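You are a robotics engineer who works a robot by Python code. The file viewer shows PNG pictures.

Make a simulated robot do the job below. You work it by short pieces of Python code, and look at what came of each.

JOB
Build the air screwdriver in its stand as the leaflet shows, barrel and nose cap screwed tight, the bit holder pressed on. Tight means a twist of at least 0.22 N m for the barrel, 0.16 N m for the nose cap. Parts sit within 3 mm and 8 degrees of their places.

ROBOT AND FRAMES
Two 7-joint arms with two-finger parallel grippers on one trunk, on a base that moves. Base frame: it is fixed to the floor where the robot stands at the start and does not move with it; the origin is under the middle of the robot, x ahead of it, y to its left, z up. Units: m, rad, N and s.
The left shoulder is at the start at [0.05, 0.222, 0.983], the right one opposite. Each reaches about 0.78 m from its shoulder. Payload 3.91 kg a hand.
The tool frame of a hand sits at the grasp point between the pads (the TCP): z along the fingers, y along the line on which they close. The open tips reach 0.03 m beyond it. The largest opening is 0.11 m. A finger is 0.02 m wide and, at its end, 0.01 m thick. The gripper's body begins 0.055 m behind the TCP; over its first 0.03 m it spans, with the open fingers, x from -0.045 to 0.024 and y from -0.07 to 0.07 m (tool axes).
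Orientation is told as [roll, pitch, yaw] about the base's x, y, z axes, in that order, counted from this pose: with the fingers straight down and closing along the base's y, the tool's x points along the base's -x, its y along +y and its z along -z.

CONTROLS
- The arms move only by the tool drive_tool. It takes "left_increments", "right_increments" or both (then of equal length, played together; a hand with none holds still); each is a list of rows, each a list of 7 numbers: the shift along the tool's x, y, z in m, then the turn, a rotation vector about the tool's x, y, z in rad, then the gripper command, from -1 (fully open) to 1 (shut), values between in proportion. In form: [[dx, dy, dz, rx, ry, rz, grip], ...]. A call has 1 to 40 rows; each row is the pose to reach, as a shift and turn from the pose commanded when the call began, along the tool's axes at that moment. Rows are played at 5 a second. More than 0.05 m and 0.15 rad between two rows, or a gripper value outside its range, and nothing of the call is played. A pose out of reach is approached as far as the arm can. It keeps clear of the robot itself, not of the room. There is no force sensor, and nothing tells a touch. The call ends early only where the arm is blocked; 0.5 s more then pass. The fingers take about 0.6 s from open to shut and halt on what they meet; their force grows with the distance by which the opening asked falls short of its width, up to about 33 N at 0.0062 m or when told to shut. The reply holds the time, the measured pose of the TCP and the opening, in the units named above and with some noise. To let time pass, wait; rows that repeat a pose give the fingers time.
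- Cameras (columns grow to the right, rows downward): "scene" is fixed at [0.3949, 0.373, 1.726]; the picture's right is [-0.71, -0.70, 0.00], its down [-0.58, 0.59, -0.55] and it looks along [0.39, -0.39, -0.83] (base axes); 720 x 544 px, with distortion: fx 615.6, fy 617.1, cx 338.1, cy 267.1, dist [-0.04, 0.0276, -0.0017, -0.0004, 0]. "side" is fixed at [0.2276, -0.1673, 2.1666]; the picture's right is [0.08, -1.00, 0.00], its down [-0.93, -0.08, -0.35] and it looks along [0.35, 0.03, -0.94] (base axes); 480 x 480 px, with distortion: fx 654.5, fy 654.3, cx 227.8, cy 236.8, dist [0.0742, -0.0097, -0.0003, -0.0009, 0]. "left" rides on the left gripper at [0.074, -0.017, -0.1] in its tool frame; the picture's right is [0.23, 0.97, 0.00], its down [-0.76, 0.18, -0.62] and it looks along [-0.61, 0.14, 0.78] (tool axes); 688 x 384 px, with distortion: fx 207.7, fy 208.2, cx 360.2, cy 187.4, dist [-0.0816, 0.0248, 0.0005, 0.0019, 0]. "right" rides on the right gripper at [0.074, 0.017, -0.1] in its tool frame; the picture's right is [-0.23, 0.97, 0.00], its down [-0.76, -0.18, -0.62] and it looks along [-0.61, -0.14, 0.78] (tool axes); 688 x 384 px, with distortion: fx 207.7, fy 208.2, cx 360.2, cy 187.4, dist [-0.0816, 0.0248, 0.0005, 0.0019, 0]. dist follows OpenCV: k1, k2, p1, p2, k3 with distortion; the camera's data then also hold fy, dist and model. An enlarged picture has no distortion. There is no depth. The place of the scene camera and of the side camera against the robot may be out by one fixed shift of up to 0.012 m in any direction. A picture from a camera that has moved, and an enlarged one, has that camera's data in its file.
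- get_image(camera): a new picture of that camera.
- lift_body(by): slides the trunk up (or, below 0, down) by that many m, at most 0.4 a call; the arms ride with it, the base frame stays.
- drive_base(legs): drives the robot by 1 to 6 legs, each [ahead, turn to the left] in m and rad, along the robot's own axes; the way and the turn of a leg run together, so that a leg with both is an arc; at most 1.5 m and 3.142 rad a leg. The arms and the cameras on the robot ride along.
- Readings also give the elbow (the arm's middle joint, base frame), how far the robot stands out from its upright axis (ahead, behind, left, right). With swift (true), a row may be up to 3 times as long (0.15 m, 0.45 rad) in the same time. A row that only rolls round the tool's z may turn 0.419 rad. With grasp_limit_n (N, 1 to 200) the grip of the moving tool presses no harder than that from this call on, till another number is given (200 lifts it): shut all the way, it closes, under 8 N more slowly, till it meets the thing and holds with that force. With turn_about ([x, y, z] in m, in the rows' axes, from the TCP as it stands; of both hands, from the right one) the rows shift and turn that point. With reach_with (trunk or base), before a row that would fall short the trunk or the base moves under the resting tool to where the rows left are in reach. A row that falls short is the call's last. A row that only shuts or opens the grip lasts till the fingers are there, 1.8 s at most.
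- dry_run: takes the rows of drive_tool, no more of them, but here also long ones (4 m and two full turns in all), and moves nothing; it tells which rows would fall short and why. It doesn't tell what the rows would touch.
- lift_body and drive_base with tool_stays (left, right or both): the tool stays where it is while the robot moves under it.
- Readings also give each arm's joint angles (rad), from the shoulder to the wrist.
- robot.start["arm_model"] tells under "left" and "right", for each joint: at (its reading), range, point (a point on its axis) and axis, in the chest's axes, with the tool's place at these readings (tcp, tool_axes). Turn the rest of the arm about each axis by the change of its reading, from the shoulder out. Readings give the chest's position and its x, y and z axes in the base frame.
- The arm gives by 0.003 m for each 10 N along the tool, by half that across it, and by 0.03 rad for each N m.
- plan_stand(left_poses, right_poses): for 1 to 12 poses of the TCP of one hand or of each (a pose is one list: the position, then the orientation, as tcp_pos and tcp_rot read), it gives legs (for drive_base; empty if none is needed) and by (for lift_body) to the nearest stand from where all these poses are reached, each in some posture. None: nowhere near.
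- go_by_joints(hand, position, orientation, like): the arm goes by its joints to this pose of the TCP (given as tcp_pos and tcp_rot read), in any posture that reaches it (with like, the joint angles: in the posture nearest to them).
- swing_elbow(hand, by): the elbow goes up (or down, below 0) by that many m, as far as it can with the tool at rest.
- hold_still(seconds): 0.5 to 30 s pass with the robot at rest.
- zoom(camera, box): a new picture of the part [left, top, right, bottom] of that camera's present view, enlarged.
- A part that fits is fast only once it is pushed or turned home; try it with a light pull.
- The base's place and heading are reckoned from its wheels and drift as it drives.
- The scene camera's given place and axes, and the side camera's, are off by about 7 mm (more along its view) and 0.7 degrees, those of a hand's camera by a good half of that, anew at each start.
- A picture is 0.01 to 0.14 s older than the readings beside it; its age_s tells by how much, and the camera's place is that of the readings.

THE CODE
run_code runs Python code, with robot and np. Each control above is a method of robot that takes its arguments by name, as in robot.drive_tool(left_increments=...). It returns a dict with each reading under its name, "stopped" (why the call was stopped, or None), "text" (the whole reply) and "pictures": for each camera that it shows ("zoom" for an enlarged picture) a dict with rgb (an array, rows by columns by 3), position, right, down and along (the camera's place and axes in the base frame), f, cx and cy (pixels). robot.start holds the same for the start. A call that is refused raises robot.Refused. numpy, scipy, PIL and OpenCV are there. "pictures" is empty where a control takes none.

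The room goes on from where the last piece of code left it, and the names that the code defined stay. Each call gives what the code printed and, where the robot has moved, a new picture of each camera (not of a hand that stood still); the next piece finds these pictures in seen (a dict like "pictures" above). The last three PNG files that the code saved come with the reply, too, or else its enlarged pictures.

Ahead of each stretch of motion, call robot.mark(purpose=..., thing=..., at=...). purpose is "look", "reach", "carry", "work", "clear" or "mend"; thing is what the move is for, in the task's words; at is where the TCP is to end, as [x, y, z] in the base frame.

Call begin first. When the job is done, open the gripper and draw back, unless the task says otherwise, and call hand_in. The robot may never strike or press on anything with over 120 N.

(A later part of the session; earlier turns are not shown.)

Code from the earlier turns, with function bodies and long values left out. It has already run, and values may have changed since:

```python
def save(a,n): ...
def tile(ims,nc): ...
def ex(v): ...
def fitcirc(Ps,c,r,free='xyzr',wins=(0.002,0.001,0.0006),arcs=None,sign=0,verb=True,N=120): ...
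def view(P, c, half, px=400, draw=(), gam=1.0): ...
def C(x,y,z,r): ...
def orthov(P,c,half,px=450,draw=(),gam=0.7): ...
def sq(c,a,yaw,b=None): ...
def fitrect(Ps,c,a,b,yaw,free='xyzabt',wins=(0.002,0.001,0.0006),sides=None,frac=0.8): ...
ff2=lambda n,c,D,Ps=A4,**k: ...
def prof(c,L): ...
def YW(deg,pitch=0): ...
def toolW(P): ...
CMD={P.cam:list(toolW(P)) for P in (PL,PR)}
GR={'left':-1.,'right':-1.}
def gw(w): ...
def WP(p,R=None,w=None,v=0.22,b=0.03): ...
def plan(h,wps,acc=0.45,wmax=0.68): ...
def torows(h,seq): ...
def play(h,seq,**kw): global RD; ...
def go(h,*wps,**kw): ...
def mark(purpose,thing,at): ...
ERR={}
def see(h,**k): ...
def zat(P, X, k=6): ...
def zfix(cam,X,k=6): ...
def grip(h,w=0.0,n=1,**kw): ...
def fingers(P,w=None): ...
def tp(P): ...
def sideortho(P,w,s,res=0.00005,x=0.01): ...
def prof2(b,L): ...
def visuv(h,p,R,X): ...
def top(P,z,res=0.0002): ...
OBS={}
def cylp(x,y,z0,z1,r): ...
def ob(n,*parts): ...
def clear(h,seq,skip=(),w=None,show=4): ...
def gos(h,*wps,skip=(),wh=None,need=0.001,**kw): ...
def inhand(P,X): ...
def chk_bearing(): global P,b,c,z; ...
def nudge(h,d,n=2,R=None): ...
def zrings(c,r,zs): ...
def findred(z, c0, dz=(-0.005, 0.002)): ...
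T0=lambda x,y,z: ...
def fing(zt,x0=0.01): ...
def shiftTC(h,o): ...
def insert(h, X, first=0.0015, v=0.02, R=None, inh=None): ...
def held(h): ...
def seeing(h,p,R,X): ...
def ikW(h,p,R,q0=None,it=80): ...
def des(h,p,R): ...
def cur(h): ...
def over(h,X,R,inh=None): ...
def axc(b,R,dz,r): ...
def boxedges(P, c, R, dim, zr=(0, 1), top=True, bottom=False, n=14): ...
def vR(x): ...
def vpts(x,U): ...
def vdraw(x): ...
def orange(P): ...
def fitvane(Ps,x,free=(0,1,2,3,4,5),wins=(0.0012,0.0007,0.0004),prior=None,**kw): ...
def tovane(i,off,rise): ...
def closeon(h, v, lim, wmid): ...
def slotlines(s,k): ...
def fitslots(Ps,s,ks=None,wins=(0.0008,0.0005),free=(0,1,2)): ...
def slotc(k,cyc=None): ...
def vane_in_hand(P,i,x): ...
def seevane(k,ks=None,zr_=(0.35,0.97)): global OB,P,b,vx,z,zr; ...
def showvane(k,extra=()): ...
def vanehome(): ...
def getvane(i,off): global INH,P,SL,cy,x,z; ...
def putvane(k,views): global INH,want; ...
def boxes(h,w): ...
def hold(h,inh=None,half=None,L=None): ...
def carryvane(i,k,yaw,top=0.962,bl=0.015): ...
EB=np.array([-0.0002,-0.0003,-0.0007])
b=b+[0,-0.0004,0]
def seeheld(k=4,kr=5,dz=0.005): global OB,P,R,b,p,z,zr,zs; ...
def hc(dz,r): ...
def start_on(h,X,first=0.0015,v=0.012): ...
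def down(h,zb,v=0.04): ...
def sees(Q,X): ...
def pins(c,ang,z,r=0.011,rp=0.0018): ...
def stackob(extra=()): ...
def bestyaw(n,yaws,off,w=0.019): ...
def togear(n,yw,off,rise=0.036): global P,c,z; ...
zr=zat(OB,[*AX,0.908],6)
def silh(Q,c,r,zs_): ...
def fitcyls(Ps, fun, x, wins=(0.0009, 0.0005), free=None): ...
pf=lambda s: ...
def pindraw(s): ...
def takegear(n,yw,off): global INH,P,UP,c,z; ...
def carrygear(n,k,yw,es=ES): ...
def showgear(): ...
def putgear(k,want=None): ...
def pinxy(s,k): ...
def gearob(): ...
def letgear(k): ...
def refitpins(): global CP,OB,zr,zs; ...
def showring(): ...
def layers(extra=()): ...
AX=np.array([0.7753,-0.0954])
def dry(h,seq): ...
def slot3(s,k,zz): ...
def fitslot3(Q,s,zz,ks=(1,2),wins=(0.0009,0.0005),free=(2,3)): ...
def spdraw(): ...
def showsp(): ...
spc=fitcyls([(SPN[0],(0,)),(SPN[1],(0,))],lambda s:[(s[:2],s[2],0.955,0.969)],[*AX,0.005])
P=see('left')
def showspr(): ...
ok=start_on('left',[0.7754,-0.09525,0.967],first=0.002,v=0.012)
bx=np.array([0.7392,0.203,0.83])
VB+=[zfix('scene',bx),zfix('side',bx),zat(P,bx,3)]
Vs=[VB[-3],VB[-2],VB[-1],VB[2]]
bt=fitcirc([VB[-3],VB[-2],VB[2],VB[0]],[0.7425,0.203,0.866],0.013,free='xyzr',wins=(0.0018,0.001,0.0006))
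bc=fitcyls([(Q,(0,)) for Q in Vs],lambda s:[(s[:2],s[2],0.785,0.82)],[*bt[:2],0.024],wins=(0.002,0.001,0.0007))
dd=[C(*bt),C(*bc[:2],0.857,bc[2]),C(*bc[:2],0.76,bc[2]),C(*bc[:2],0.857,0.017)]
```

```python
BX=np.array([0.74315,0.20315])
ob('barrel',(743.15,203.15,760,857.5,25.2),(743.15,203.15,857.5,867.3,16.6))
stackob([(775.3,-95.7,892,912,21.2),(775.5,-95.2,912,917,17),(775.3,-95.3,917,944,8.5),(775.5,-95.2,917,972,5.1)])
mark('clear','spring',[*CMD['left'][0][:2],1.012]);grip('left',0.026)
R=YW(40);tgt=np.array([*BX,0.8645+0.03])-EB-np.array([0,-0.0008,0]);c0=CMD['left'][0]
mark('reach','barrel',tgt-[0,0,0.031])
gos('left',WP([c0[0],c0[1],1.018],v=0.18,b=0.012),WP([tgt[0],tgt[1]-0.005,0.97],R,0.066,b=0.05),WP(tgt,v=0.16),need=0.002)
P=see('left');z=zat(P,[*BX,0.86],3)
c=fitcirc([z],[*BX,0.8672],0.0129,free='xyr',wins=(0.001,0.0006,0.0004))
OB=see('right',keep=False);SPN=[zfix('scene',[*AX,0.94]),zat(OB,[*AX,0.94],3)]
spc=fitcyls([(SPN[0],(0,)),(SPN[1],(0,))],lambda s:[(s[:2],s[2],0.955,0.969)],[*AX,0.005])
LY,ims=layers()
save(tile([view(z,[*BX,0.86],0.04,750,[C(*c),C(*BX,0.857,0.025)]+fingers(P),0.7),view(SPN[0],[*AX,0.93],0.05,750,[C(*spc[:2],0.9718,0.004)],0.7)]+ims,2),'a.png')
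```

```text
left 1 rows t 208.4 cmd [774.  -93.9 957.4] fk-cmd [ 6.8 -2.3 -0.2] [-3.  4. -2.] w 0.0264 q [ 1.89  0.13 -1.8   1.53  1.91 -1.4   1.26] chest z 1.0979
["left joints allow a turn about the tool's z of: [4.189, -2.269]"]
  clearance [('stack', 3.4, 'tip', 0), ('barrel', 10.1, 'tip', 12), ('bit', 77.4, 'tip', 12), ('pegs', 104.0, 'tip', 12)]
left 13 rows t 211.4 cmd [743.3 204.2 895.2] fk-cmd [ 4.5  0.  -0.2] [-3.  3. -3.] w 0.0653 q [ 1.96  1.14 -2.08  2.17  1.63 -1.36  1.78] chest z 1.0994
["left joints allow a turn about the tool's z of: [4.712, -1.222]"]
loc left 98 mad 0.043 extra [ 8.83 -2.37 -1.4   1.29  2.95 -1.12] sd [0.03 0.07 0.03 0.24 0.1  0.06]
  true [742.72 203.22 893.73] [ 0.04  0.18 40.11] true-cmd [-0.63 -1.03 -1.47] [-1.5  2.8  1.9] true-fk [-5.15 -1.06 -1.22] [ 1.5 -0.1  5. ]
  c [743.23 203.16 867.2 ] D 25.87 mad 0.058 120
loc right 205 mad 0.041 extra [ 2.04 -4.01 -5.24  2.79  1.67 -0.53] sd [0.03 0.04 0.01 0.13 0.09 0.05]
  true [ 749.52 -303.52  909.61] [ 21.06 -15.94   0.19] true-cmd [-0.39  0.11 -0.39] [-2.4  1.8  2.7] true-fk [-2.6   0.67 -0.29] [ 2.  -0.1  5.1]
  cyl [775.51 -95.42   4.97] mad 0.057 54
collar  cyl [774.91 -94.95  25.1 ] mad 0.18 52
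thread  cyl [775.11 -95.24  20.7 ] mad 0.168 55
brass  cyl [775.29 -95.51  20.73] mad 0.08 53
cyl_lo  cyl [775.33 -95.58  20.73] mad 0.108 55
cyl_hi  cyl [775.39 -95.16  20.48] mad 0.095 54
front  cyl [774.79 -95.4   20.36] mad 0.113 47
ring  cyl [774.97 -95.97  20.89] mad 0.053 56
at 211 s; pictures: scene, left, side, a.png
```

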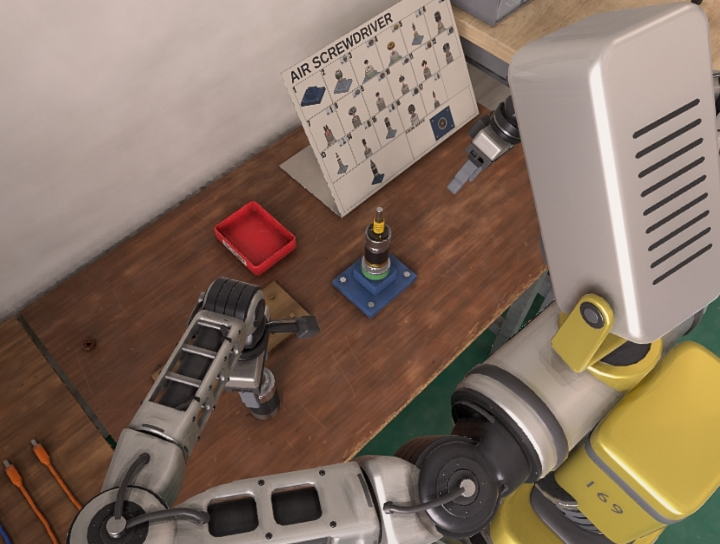

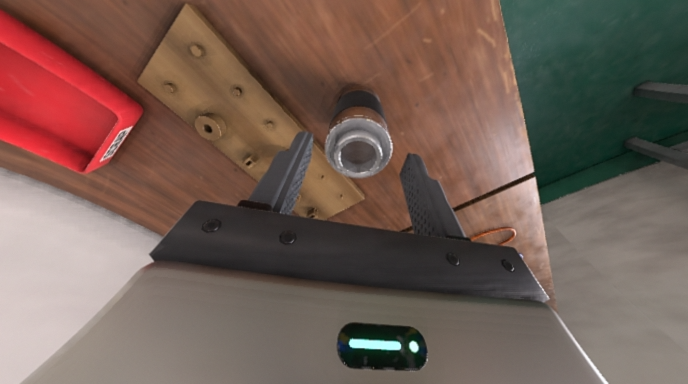

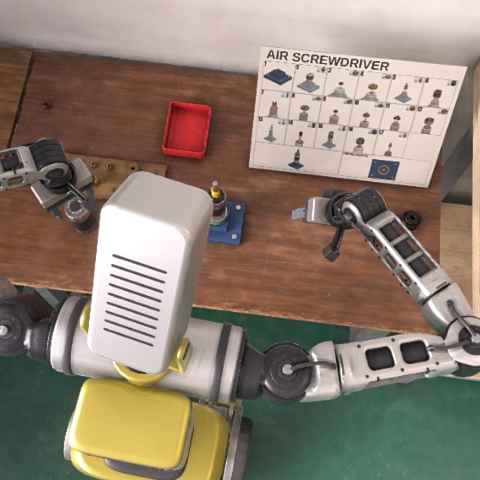

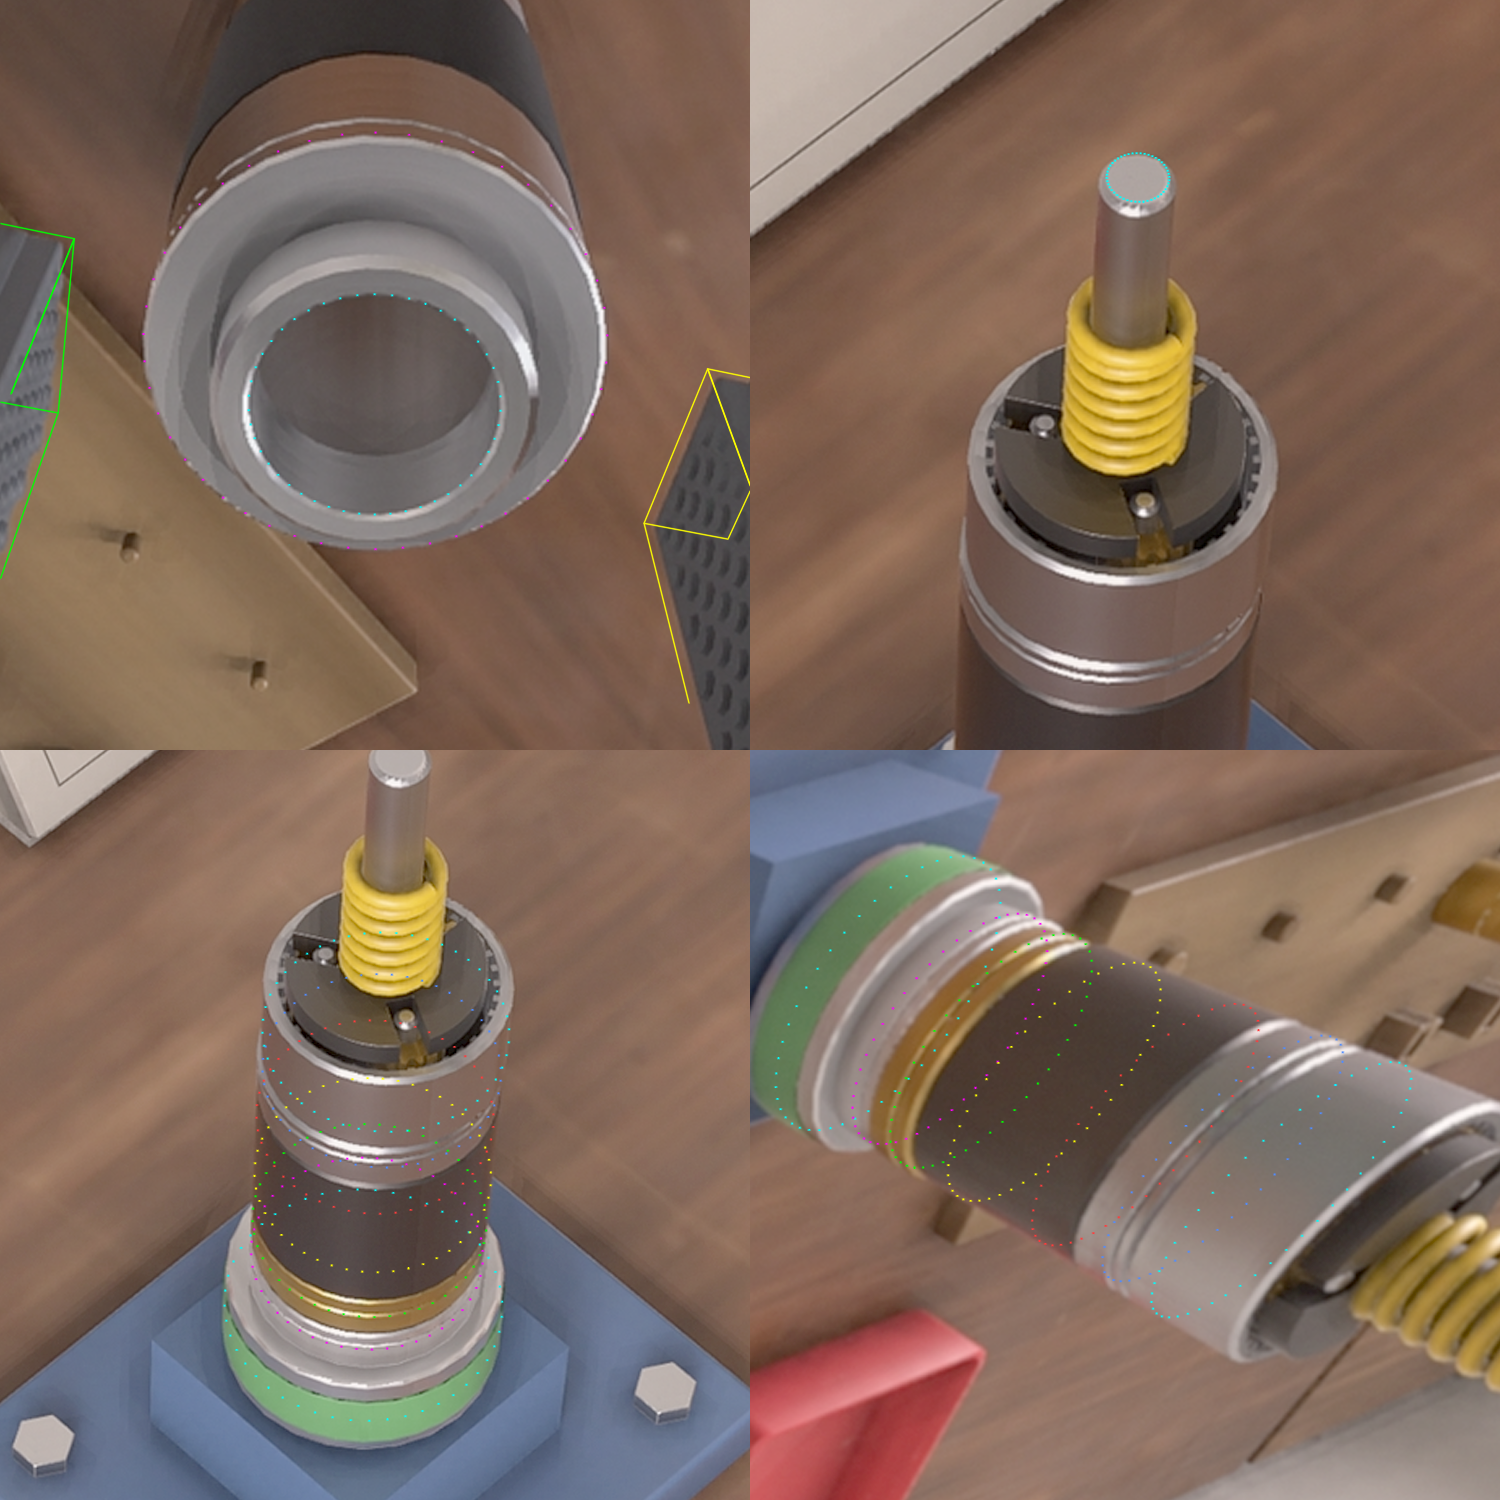

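```python
R=YW(40);p1,R1=des('left',np.array([*c[:2],0.8335+0.03]),R)
gos('left',WP(p1,R1,v=0.09),need=0.003)
grip('left',0,grasp_limit_n=20)
P=see('left');z=zat(P,[*BX,0.85],2.5)
c=fitcirc([z],c[:3],c[3],free='xy',wins=(0.001,0.0006,0.0004))
TOPH=inhand(P,c[:3]);INH=inhand(P,c[:3]-[0,0,0.1072]);UP=(TOPH-INH)/np.linalg.norm(TOPH-INH)
zs=zfix('scene',[*BX,0.81]);zd=zfix('side',[*BX,0.81])
save(tile([view(z,[*BX,0.85],0.04,600,[C(*c),C(*c[:2],0.857,0.025),C(*c[:2],0.76,0.025)]+fingers(P),0.7)]+[view(Q,[*BX,0.80],0.06,600,[C(*c[:2],0.76,0.025)],0.7) for Q in (zs,zd)],3),'a.png')
```

```text
clearance [('barrel', 7.2, 'tip', 0), ('bit', 63.0, 'tip', 2), ('pegs', 79.1, 'tip', 2), ('vh3', 111.2, 'tip', 2)]
left 3 rows t 212.4 cmd [743.9 204.2 865. ] fk-cmd [ 5.9 -0.5 -1.4] [-2.  3. -3.] w 0.0653 q [ 1.9   1.12 -2.13  2.15  1.56 -1.28  1.79] chest z 1.0999
["left joints allow a turn about the tool's z of: [4.712, -1.222]"]
left 1 rows t 213.6 cmd [743.9 204.2 865. ] fk-cmd [ 5.8 -0.6 -1.4] [-2.  3. -3.] w 0.0494 q [ 1.9   1.12 -2.13  2.15  1.56 -1.28  1.79] chest z 1.0999
["left joints allow a turn about the tool's z of: [4.712, -1.222]"]
loc left 102 mad 0.046 extra [ 8.27 -2.35 -2.63 -1.01  2.41 -2.38] sd [0.04 0.06 0.03 0.26 0.11 0.06]
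  true [743.89 203.34 864.01] [-0.02  0.16 40.12] true-cmd [ 0.02 -0.85 -0.96] [-2.1  2.   2.1] true-fk [-5.79 -0.28  0.46] [-0.2 -0.7  5.5]
  c [743.47 202.97 867.2 ] D 25.87 mad 0.087 116
  in hand [ 0.56 -0.02 -3.19]
  in hand [  0.26   0.02 104.01]
at 214 s; pictures: scene, left, side, a.png
```

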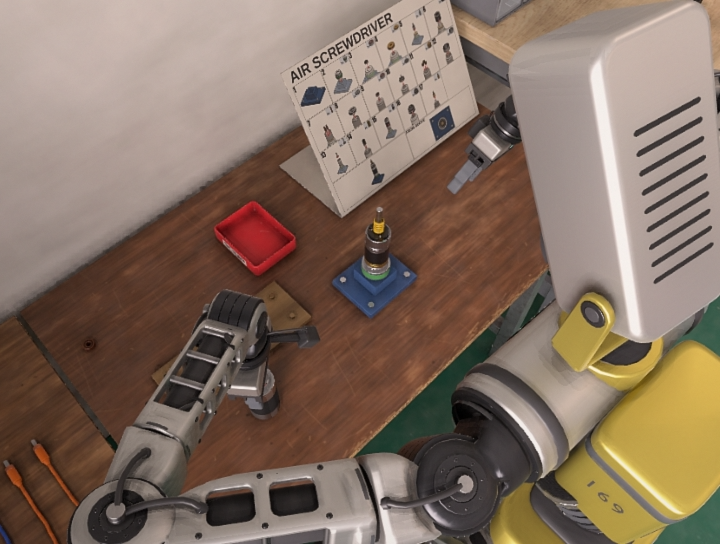

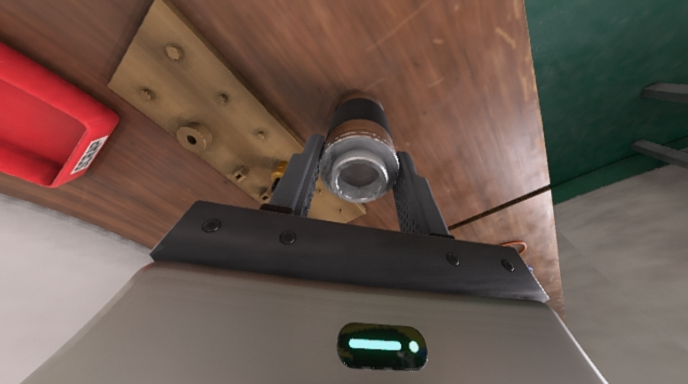

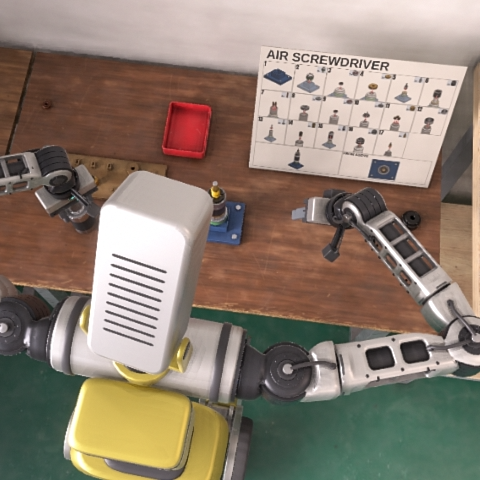

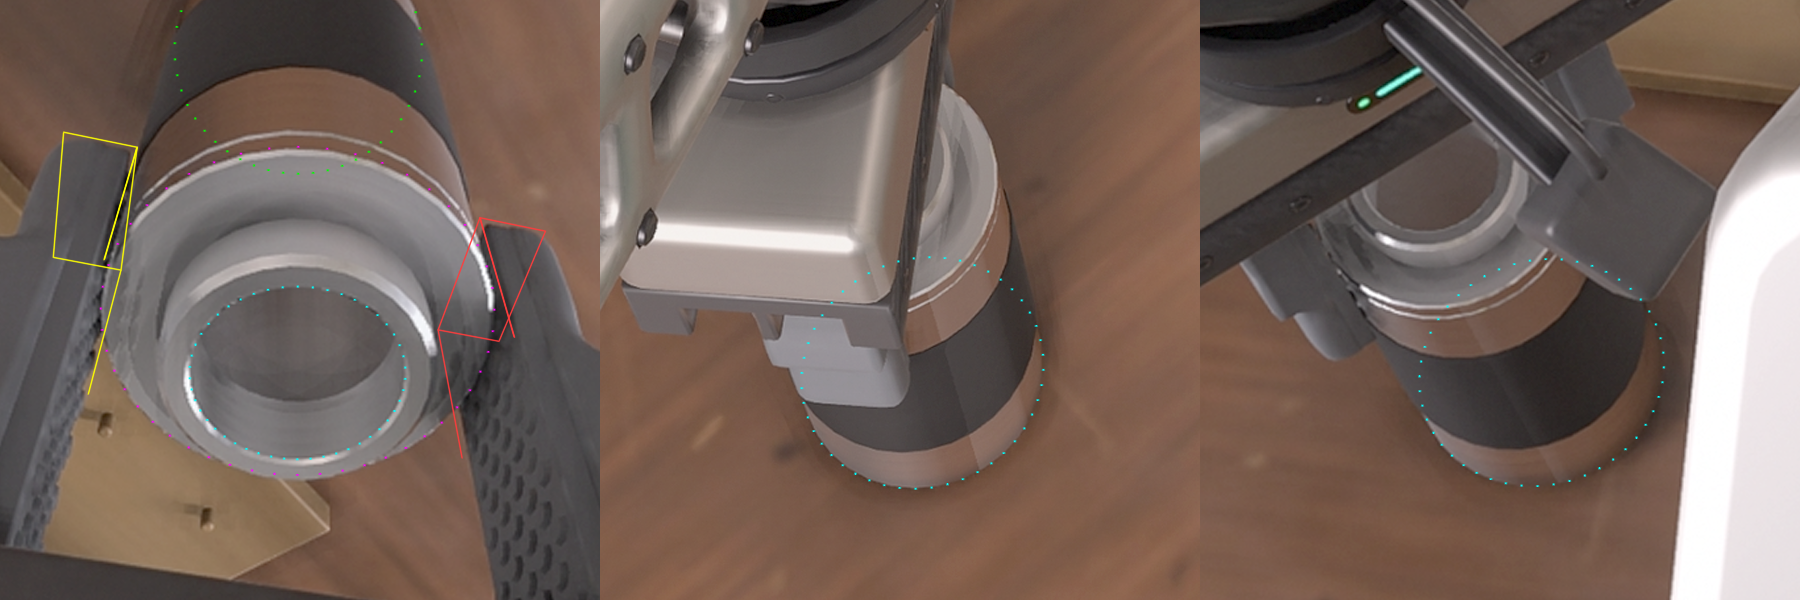

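```python
ERR['left']=(np.array([0.0003,-0.0013,-0.0010]),np.array([-0.002,0.002,0.002]))
p1,R1=over('left',[0.7751,-0.0957,0.9165],YW(78));c0=CMD['left'][0]
mark('carry','barrel',p1-[0,0,0.085]);OBS.pop('barrel',None);hold('left',INH,(0.025,0.025),0.107)
w_=[WP([c0[0],c0[1],p1[2]+0.075],v=0.22,b=0.13),WP(p1+[0,0,0.075],R1,b=0.012),WP(p1,v=0.09)]
seq=plan('left',w_);dry('left',seq)
for p_,R_,g_ in seq: print(((p_+R_@INH)*1000).round(0),end=' ')
k_=max(i for i,(p_,R_,g_) in enumerate(seq) if np.linalg.norm(p_[:2]-p1[:2])>0.008)
assert clear('left',seq[:k_+2],w=0.05)>0.005
hold('left');assert clear('left',seq,w=0.05)>0.005
play('left',seq)
seeheld(3,3,dz=0.02)
def fitbar(z0=0.004,z1=0.02):
    global zs,zr
    return fitcyls([(zs,(0,)),(zr,(0,))],lambda s:[(s[:2],s[2],b[2]+z0,b[2]+z1)],[*b[:2],0.025],wins=(0.0012,0.0007))
bl=fitbar();bh=fitbar(0.026,0.05)
def showbar(): save(tile([view(Q,b+[0,0,0.01],0.055,600,[hc(0,0.025),hc(0.1072,0.0129),C(0.775,-0.0959,0.911,0.021)],0.6) for Q in(z,zr,zs)],3),'a.png')
showbar()
```

```text
every row is in reach
[744. 204. 769.] [744. 204. 793.] [744. 204. 833.] [744. 204. 874.] [744. 197. 916.] [746. 178. 953.] [750. 146. 978.] [754. 106. 990.] [758.  65. 992.] [763.  23. 992.] [767. -18. 992.] [771. -59. 992.] [774. -88. 992.] [775. -94. 977.] [775. -94. 960.] [775. -94. 943.] [775. -94. 926.] [775. -94. 917.]   clearance [('stack', 19.7, 'held', 12), ('pegs', 50.7, 'held', 0), ('bit', 54.2, 'held', 0), ('vh2', 100.3, 'held', 0)]
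  clearance [('stack', 27.1, 'tip', 17), ('bit', 67.4, 'tip', 0), ('pegs', 85.2, 'tip', 0), ('vh3', 117.6, 'tip', 0)]
left 18 rows t 218.3 cmd [ 775.1  -93.9 1021.5] fk-cmd [ 5.5 -0.7  0.6] [ 3.  4. -5.] w 0.0494 q [ 2.15  0.08 -1.93  1.46  2.2  -1.38  2.66] chest z 1.0976
["left joints allow a turn about the tool's z of: [5.76, -0.698]"]
loc left 73 mad 0.028 extra [10.21  0.06  0.26  0.3   1.99 -1.47] sd [0.06 0.06 0.04 0.16 0.12 0.06]
  true [ 775.65  -95.02 1020.52] [ 0.34 -0.18 77.97] true-cmd [ 0.57 -1.07 -0.99] [ 4.2  5.1 -0.5] true-fk [-4.94 -0.34 -1.59] [1.  1.2 4.4]
  held point [775.04 -94.83 916.51]
loc right 203 mad 0.045 extra [ 2.01 -4.09 -5.26  2.65  1.58 -0.52] sd [0.03 0.04 0.02 0.14 0.1  0.05]
  true [ 749.56 -303.53  909.56] [ 21.06 -15.94   0.19] true-cmd [-0.35  0.1  -0.44] [-2.4  1.8  2.6] true-fk [-3.2   0.63  0.18] [0.8 0.4 4.9]
  cyl [774.72 -94.83  24.91] mad 0.048 53
  cyl [774.86 -94.88  25.35] mad 0.09 55
at 218 s; pictures: scene, left, side, a.png
```

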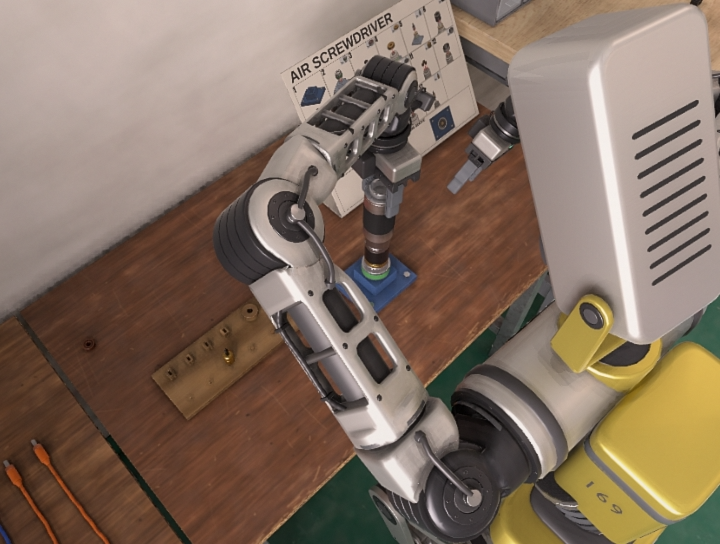

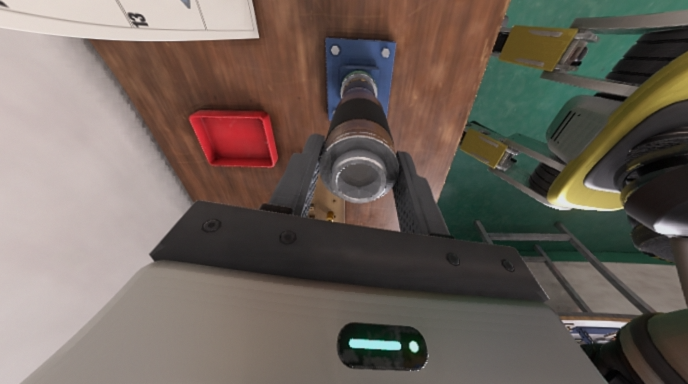

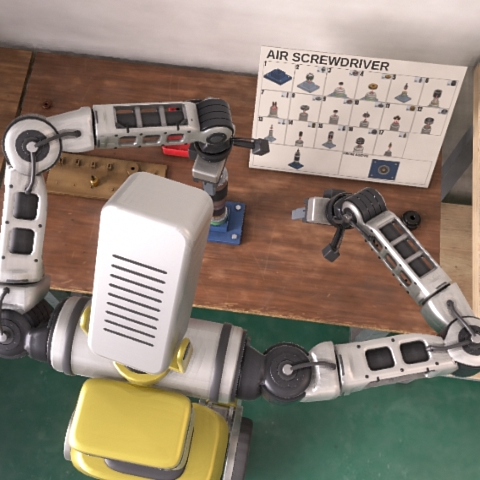

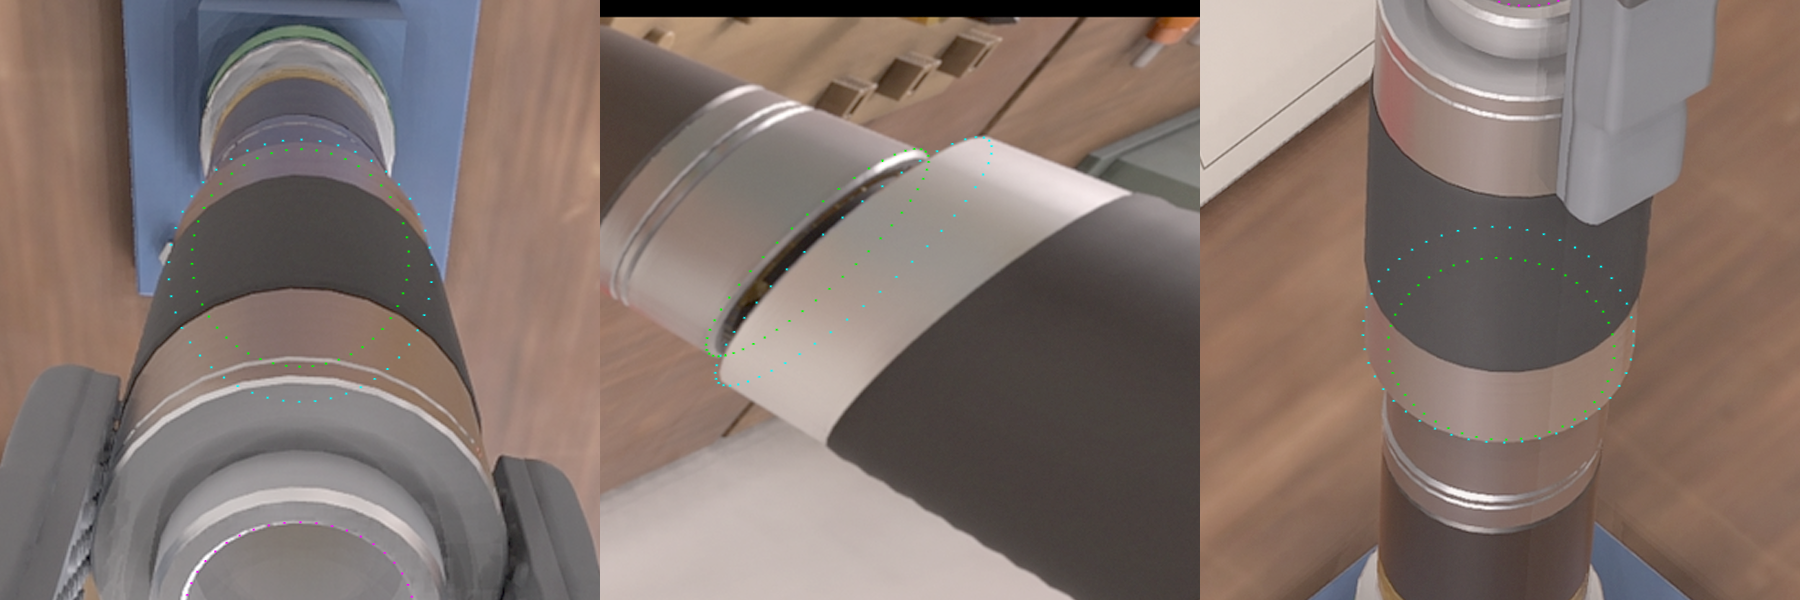

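```python
def upright(h):
    p_,R_=toolW(P);a=R_@UP;t=np.cross(a,[0,0,1.]);print('  lean mrad',(t*1000).round(1));return ex(t)@cur(h)
Rn=upright('left');e0=ERR['left'][0][2]
insert('left',[0.7753,-0.0956,0.907],first=0.002,v=0.012,R=Rn)
seeheld(3,3,dz=0.02);print('held back',(ERR['left'][0][2]-e0)*1000);upright('left')
bl=fitbar();bh=fitbar(0.026,0.05);showbar()
```

```text
lean mrad [-7.1 -4.8  0. ]
left 5 rows t 219.6 cmd [ 774.8  -94.  1012. ] fk-cmd [ 5.1 -1.3  0.9] [ 4.  4. -5.] w 0.0494 q [ 2.14  0.08 -1.94  1.48  2.18 -1.35  2.68] chest z 1.0976
["left joints allow a turn about the tool's z of: [5.76, -0.698]"]
loc left 69 mad 0.028 extra [ 8.93  1.42  0.57 -0.13  1.89 -1.47] sd [0.06 0.06 0.04 0.17 0.12 0.06]
  true [ 775.33  -95.3  1011.4 ] [-0.09  0.11 77.98] true-cmd [ 0.49 -1.31 -0.6 ] [ 5.   3.7 -0.3] true-fk [-4.58  0.02 -1.46] [ 1.  -0.3  4.5]
  held point [775.37 -95.77 907.39]
loc right 203 mad 0.04 extra [ 2.03 -4.11 -5.25  2.54  1.65 -0.59] sd [0.03 0.04 0.01 0.12 0.08 0.05]
  true [ 749.56 -303.49  909.54] [ 21.06 -15.94   0.19] true-cmd [-0.35  0.14 -0.46] [-2.4  1.8  2.7] true-fk [-2.82  0.07  0.17] [0.6 0.3 3. ]
held back 0.38937262967597697
  lean mrad [-0.7  1.4  0. ]
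  cyl [774.97 -95.75  24.89] mad 0.054 53
  cyl [774.97 -95.59  25.34] mad 0.084 55
at 220 s; pictures: scene, left, side, a.png
```

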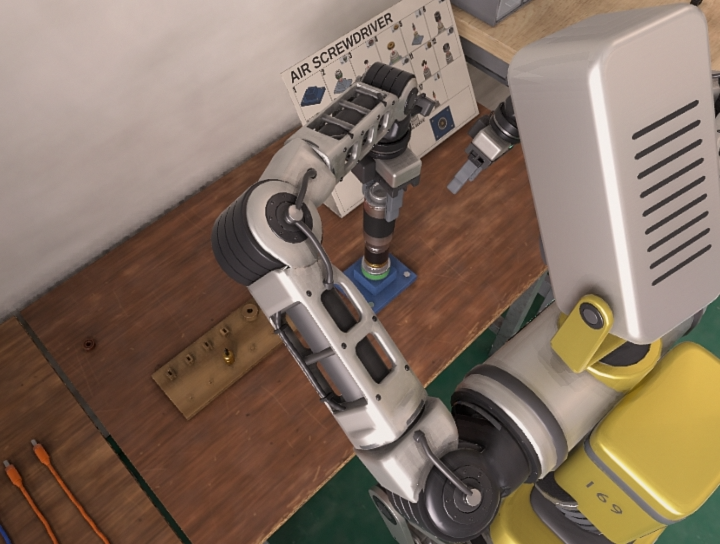

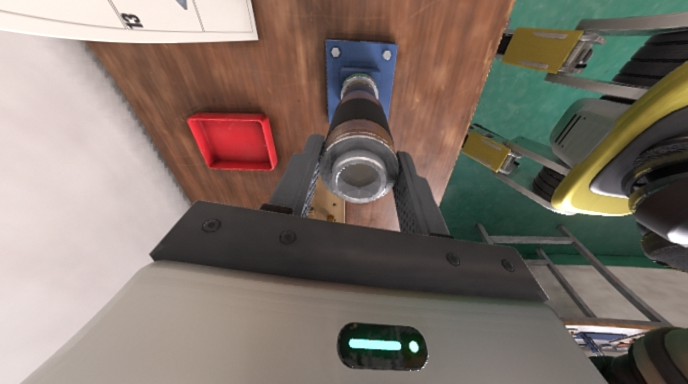

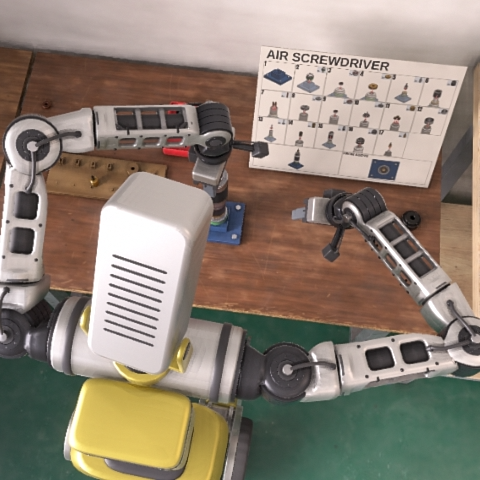

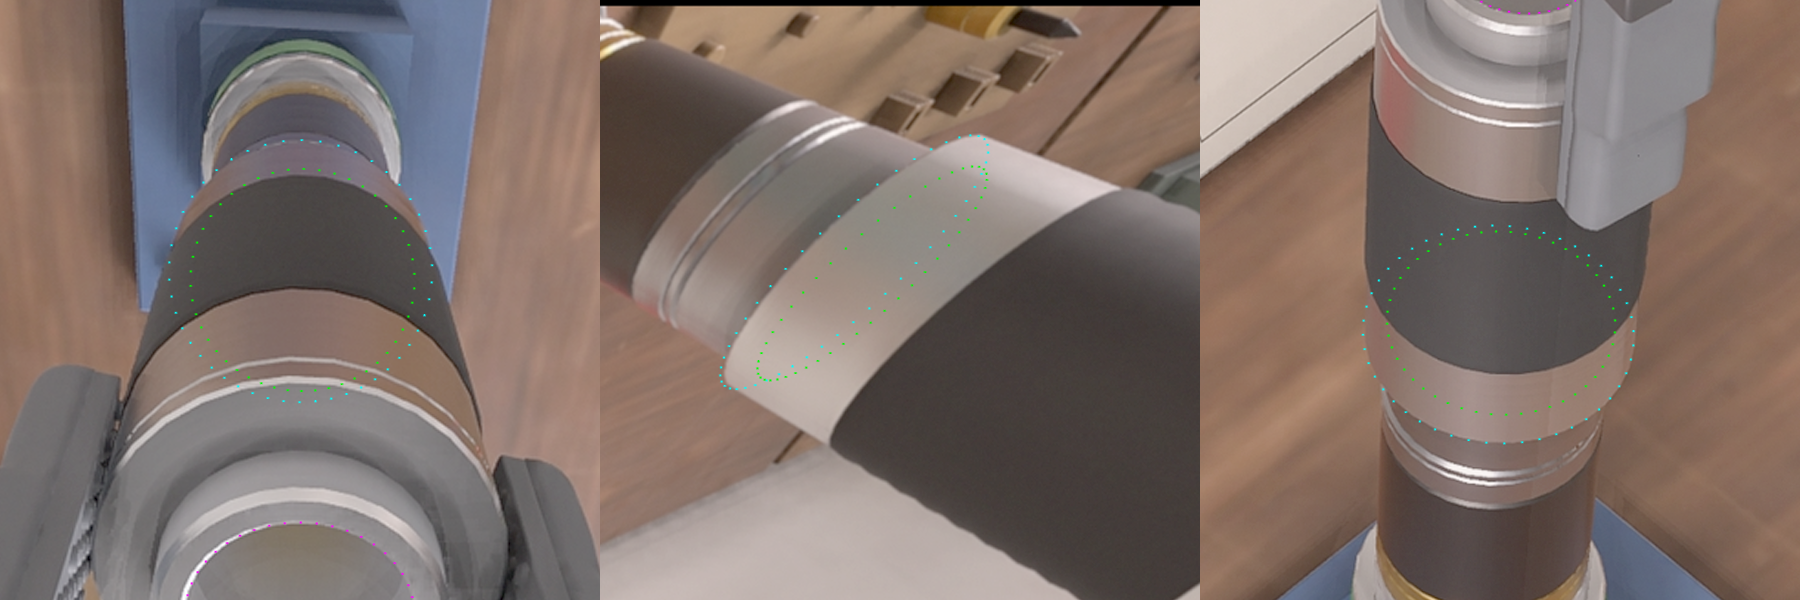

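```python
def slide(h,X,v=0.04):
    e0=ERR[h][0][2];p1,R1=over(h,X,cur(h));go(h,WP(p1,R1,v=v));P_,b_=held(h);d=ERR[h][0][2]-e0;print('  held back',round(d*1000,2));return d<0.001
ok=slide('left',[0.7755,-0.0954,0.877],0.035)
if ok: ok=slide('left',[0.7755,-0.0953,0.8375],0.045)
seeheld(3,3,dz=0.02);upright('left');bl=fitbar();bh=fitbar(0.026,0.05);showbar();print(ok)
```

```text
left 5 rows t 221.0 cmd [775.  -93.6 981.6] fk-cmd [ 5.7 -1.8 -0.5] [ 4.  5. -5.] w 0.0494 q [ 2.11  0.08 -1.99  1.51  2.15 -1.28  2.7 ] chest z 1.0965
["left joints allow a turn about the tool's z of: [5.76, -0.698]"]
loc left 77 mad 0.021 extra [ 8.49  0.62  0.74 -0.28  2.59 -1.16] sd [0.03 0.04 0.02 0.11 0.07 0.04]
  true [775.14 -94.9  980.9 ] [-0.08  0.16 77.98] true-cmd [ 0.18 -1.28 -0.71] [ 4.1  4.  -0.4] true-fk [-5.53  0.56 -0.26] [ 0.  -0.9  4.6]
  held point [775.16 -95.46 876.89]
  held back -0.11
left 5 rows t 222.3 cmd [775.3 -93.5 942.2] fk-cmd [ 5.3 -2.3  0.2] [ 4.  5. -7.] w 0.0494 q [ 2.04  0.06 -2.03  1.54  2.09 -1.21  2.72] chest z 1.0965
["left joints allow a turn about the tool's z of: [5.76, -0.698]"]
loc left 81 mad 0.026 extra [ 8.89  0.37  0.35 -0.38  2.53 -0.99] sd [0.03 0.04 0.02 0.14 0.06 0.04]
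  true [775.38 -94.72 941.55] [-0.08  0.15 77.95] true-cmd [ 0.07 -1.27 -0.67] [ 4.2  4.1 -0.9] true-fk [-5.23  0.99 -0.88] [ 0.3 -0.5  5.9]
  held point [775.39 -95.27 837.54]
  held back 0.04
loc left 81 mad 0.022 extra [ 8.86  0.38  0.34 -0.37  2.59 -0.96] sd [0.02 0.03 0.02 0.12 0.05 0.03]
  true [775.4  -94.72 941.56] [-0.08  0.15 77.95] true-cmd [ 0.09 -1.27 -0.66] [ 4.2  4.1 -0.9] true-fk [-5.21  0.99 -0.87] [ 0.3 -0.4  5.9]
  held point [775.4  -95.27 837.56]
loc right 203 mad 0.041 extra [ 2.14 -4.11 -5.25  2.45  1.65 -0.56] sd [0.03 0.04 0.01 0.12 0.09 0.05]
  true [ 749.57 -303.51  909.5 ] [ 21.05 -15.94   0.19] true-cmd [-0.33  0.13 -0.5 ] [-2.4  1.8  2.6] true-fk [-3.71  1.06  0.02] [0.7 0.6 2.5]
  lean mrad [ 0.  1. -0.]
  cyl [775.07 -95.32  24.88] mad 0.127 53
  cyl [775.11 -95.29  25.34] mad 0.108 54
True
at 222 s; pictures: scene, left, side, a.png
```

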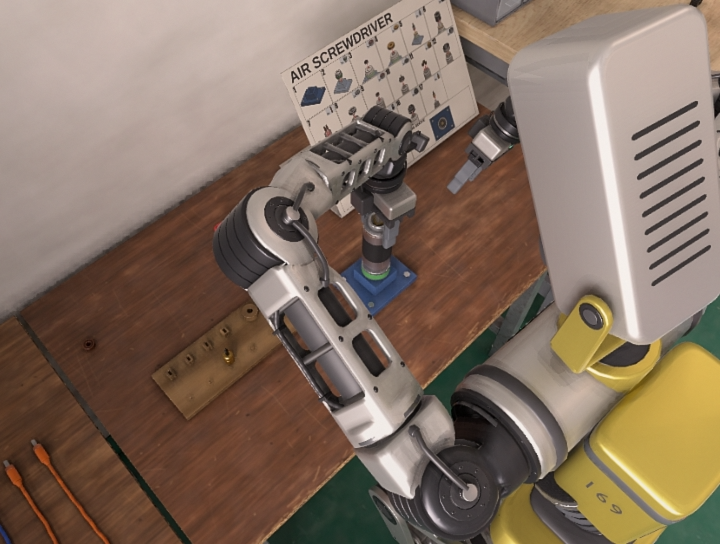

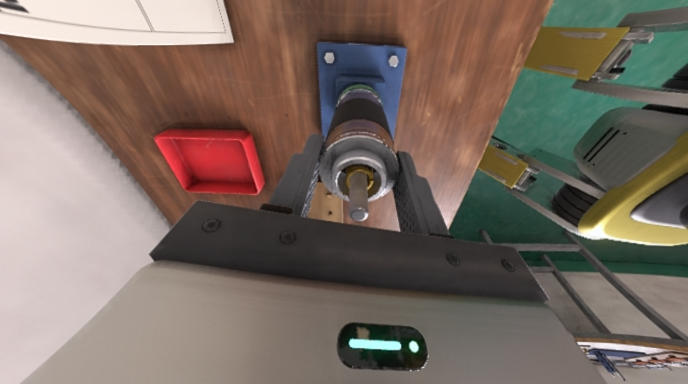

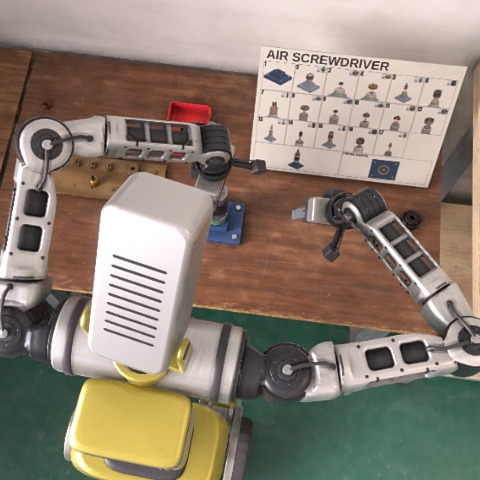

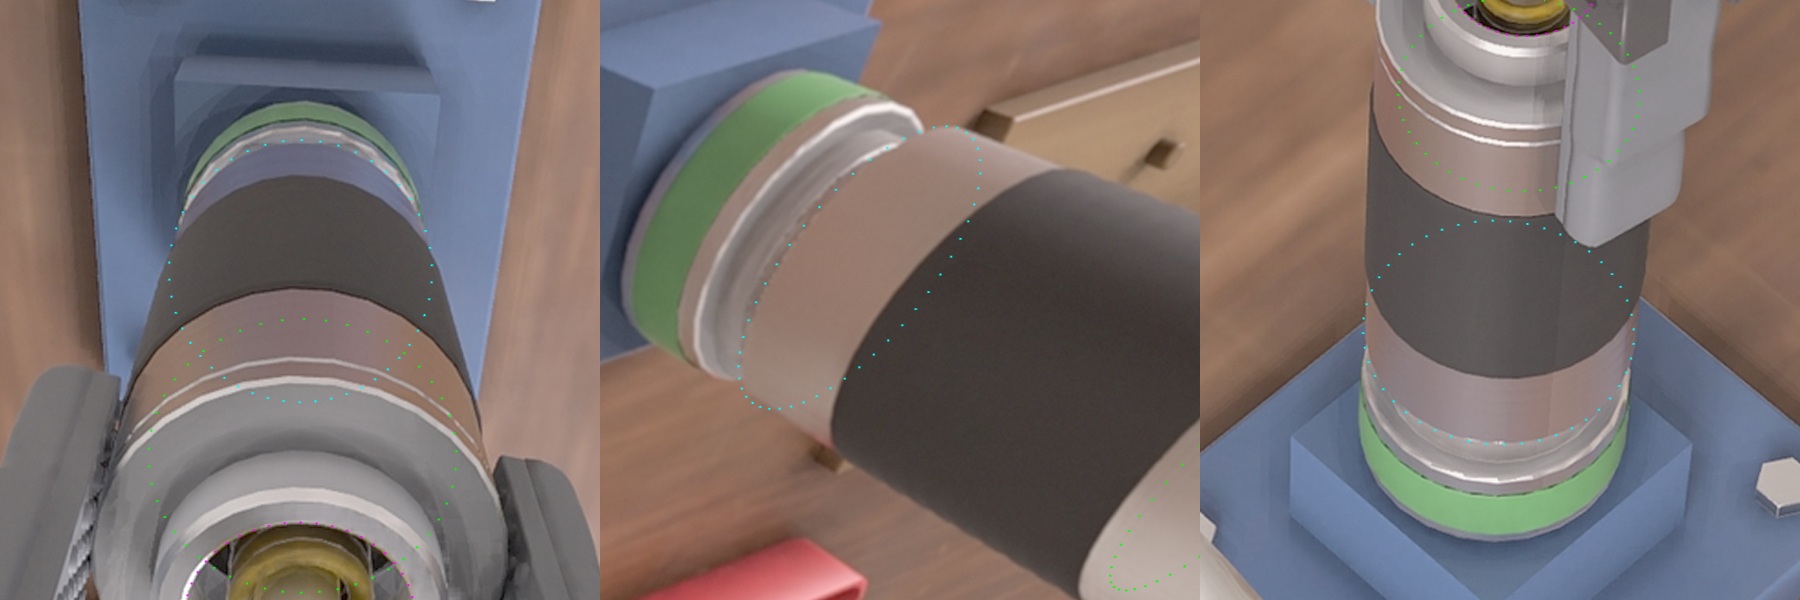

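```python
E0=ERR['left'][0][2]
for zb in (0.832,0.8285,0.8255):
    c0=CMD['left'][0];t=np.array([c0[0],c0[1],zb+INH[2]-E0]);go('left',WP(t,v=0.015));P,b=held('left');d=ERR['left'][0][2]-E0;print('  held back',round(d*1000,2))
    if d>0.0008: break
seeheld(3,4,dz=0.005);upright('left');showbar()
```

```text
left 2 rows t 223.1 cmd [775.3 -93.5 936.7] fk-cmd [ 5.3 -2.4  0.1] [ 4.  6. -6.] w 0.0494 q [ 2.03  0.06 -2.03  1.54  2.08 -1.2   2.73] chest z 1.0965
["left joints allow a turn about the tool's z of: [5.76, -0.698]"]
loc left 79 mad 0.029 extra [ 9.79  2.12 -0.48  1.01  1.49 -0.85] sd [0.03 0.04 0.02 0.16 0.07 0.04]
  true [775.53 -94.66 936.41] [-0.11  0.13 77.96] true-cmd [ 0.22 -1.2  -0.26] [ 4.5  3.4 -0.8] true-fk [-5.03  1.17 -0.39] [ 0.8 -2.1  5.6]
  held point [775.6  -95.18 832.4 ]
  held back 0.4
left 2 rows t 223.5 cmd [775.3 -93.5 933.2] fk-cmd [ 5.8 -2.1  2.1] [ 3.  4. -5.] w 0.0494 q [ 2.03  0.06 -2.04  1.54  2.08 -1.2   2.73] chest z 1.0965
["left joints allow a turn about the tool's z of: [5.76, -0.698]"]
loc left 91 mad 0.03 extra [ 9.43  0.63  0.17  1.82  2.05 -1.55] sd [0.03 0.04 0.02 0.15 0.07 0.04]
  true [775.53 -94.55 934.42] [-0.07  0.11 77.95] true-cmd [ 0.23 -1.09  1.26] [ 5.1  4.1 -0.9] true-fk [-5.55  0.98 -0.87] [1.6 0.1 4. ]
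  held point [775.53 -95.01 830.41]
  held back 1.91
loc left 91 mad 0.037 extra [ 9.42  0.6   0.15  1.7   2.09 -1.56] sd [0.03 0.05 0.03 0.18 0.08 0.05]
  true [775.54 -94.57 934.42] [-0.06  0.1  77.95] true-cmd [ 0.23 -1.12  1.26] [ 5.2  4.1 -0.8] true-fk [-5.55  0.95 -0.86] [1.7 0.1 4.1]
  held point [775.53 -95.02 830.42]
loc right 204 mad 0.04 extra [ 2.06 -4.09 -5.08  2.86  1.53 -0.44] sd [0.03 0.04 0.01 0.12 0.09 0.05]
  true [ 749.6  -303.45  909.56] [ 21.05 -15.93   0.19] true-cmd [-0.31  0.19 -0.44] [-2.4  1.9  2.7] true-fk [-3.53  1.04 -0.06] [0.8 1.  2.7]
  lean mrad [-0.9  0.9  0. ]
at 224 s; pictures: scene, left, side, a.png
```

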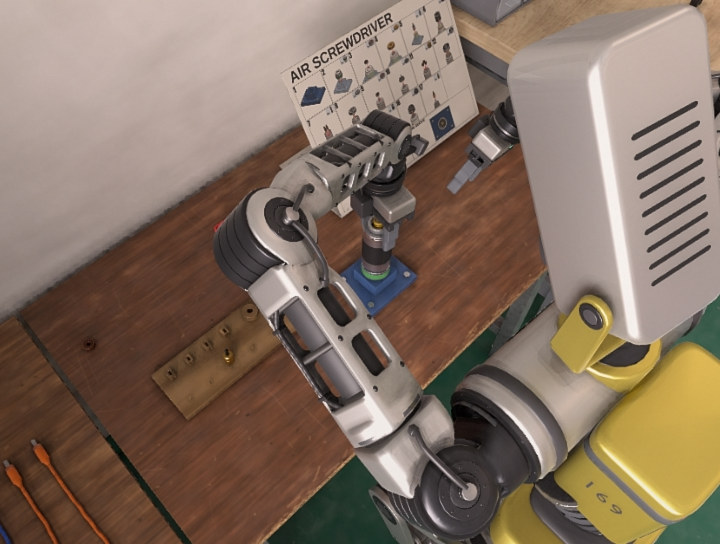

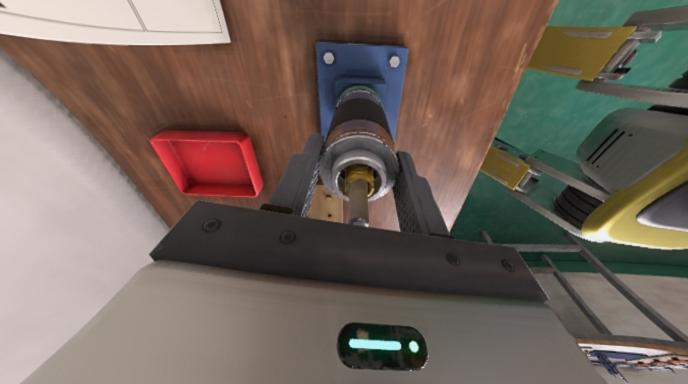

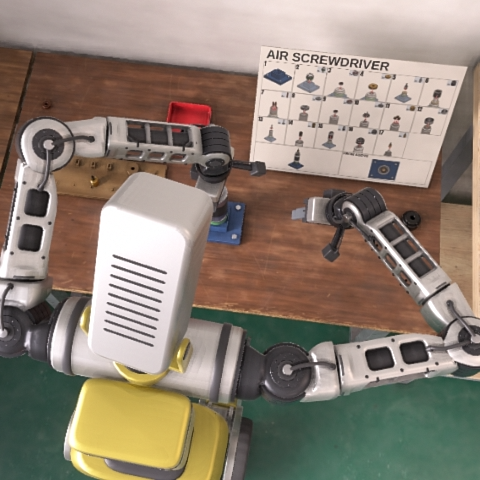

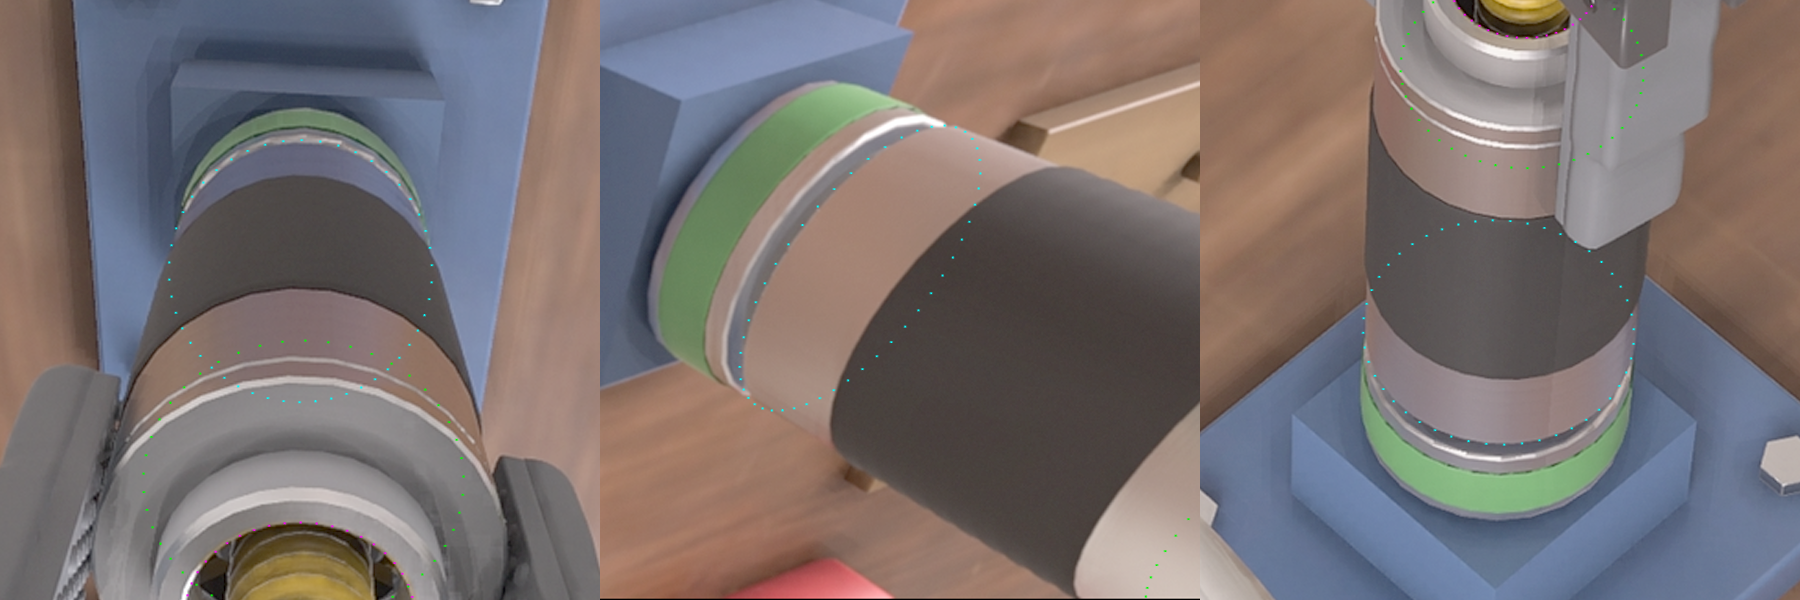

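```python
def turn(h,ang,dz=0.0,step=0.3,dxy=(0,0),g=None,**kw):
    # roll about the tool's z; ang>0 is clockwise seen from above
    n=int(np.ceil(abs(ang)/step));p0,R0_=CMD[h];t=np.linspace(0,1,n+1)[1:]
    seq=[(p0+np.array([dxy[0],dxy[1],dz])*a,R0_@ex([0,0,ang*a]),GR[h] if g is None else g) for a in t]
    return seq
ob('stack',(775.7,-95.5,760,802,38),(775.3,-95.3,802,880,25),(775.5,-95.2,917,972,5.1))
full=turn('left',5.6,-0.003);clear('left',full,w=0.05)
BAR0=z
mark('work','barrel',CMD['left'][0]-[0,0,0.003])
seq=turn('left',2.7,-0.0012)
try: play('left',seq)
except robot.Refused as e:
    print('refused',e);play('left',turn('left',2.7,-0.0012,step=0.145))
seeheld(3,4,dz=0.005);upright('left');bl=fitbar();showbar()
```

```text
clearance [('stack', 13.1, 'body', 18), ('leaflet', 168.9, 'cam', 17)]
left 10 rows t 226.0 cmd [775.3 -93.5 932. ] fk-cmd [ 5.6 -2.7  2.6] [ 1.  5. -8.] w 0.0494 q [ 1.83  0.13 -1.79  1.54  1.84 -1.39  0.11] chest z 1.0968
["left joints allow a turn about the tool's z of: [3.142, -3.316]"]
loc left 87 mad 0.03 extra [-3.42 -0.7  -1.25  0.11  2.37 -2.66] sd [0.03 0.05 0.02 0.14 0.06 0.04]
  true [775.4  -95.09 933.86] [ -0.12  -0.35 -76.76] true-cmd [ 0.09 -1.63  1.9 ] [ 0.8  5.5 -1.2] true-fk [-5.54  1.1  -0.74] [-0.2  0.5  6.4]
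  held point [775.29 -95.49 829.85]
loc right 206 mad 0.04 extra [ 2.1  -4.08 -5.29  2.59  1.6  -0.52] sd [0.03 0.04 0.01 0.12 0.08 0.05]
  true [ 749.29 -303.47  909.77] [ 21.05 -15.97   0.19] true-cmd [-0.61  0.17 -0.23] [-2.5  1.3  2.6] true-fk [-4.02  1.19 -0.27] [1.7 2.6 2.6]
  lean mrad [ 9.1  0.3 -0. ]
  cyl [775.1  -95.05  24.92] mad 0.088 52
at 226 s; pictures: scene, left, side, a.png
```

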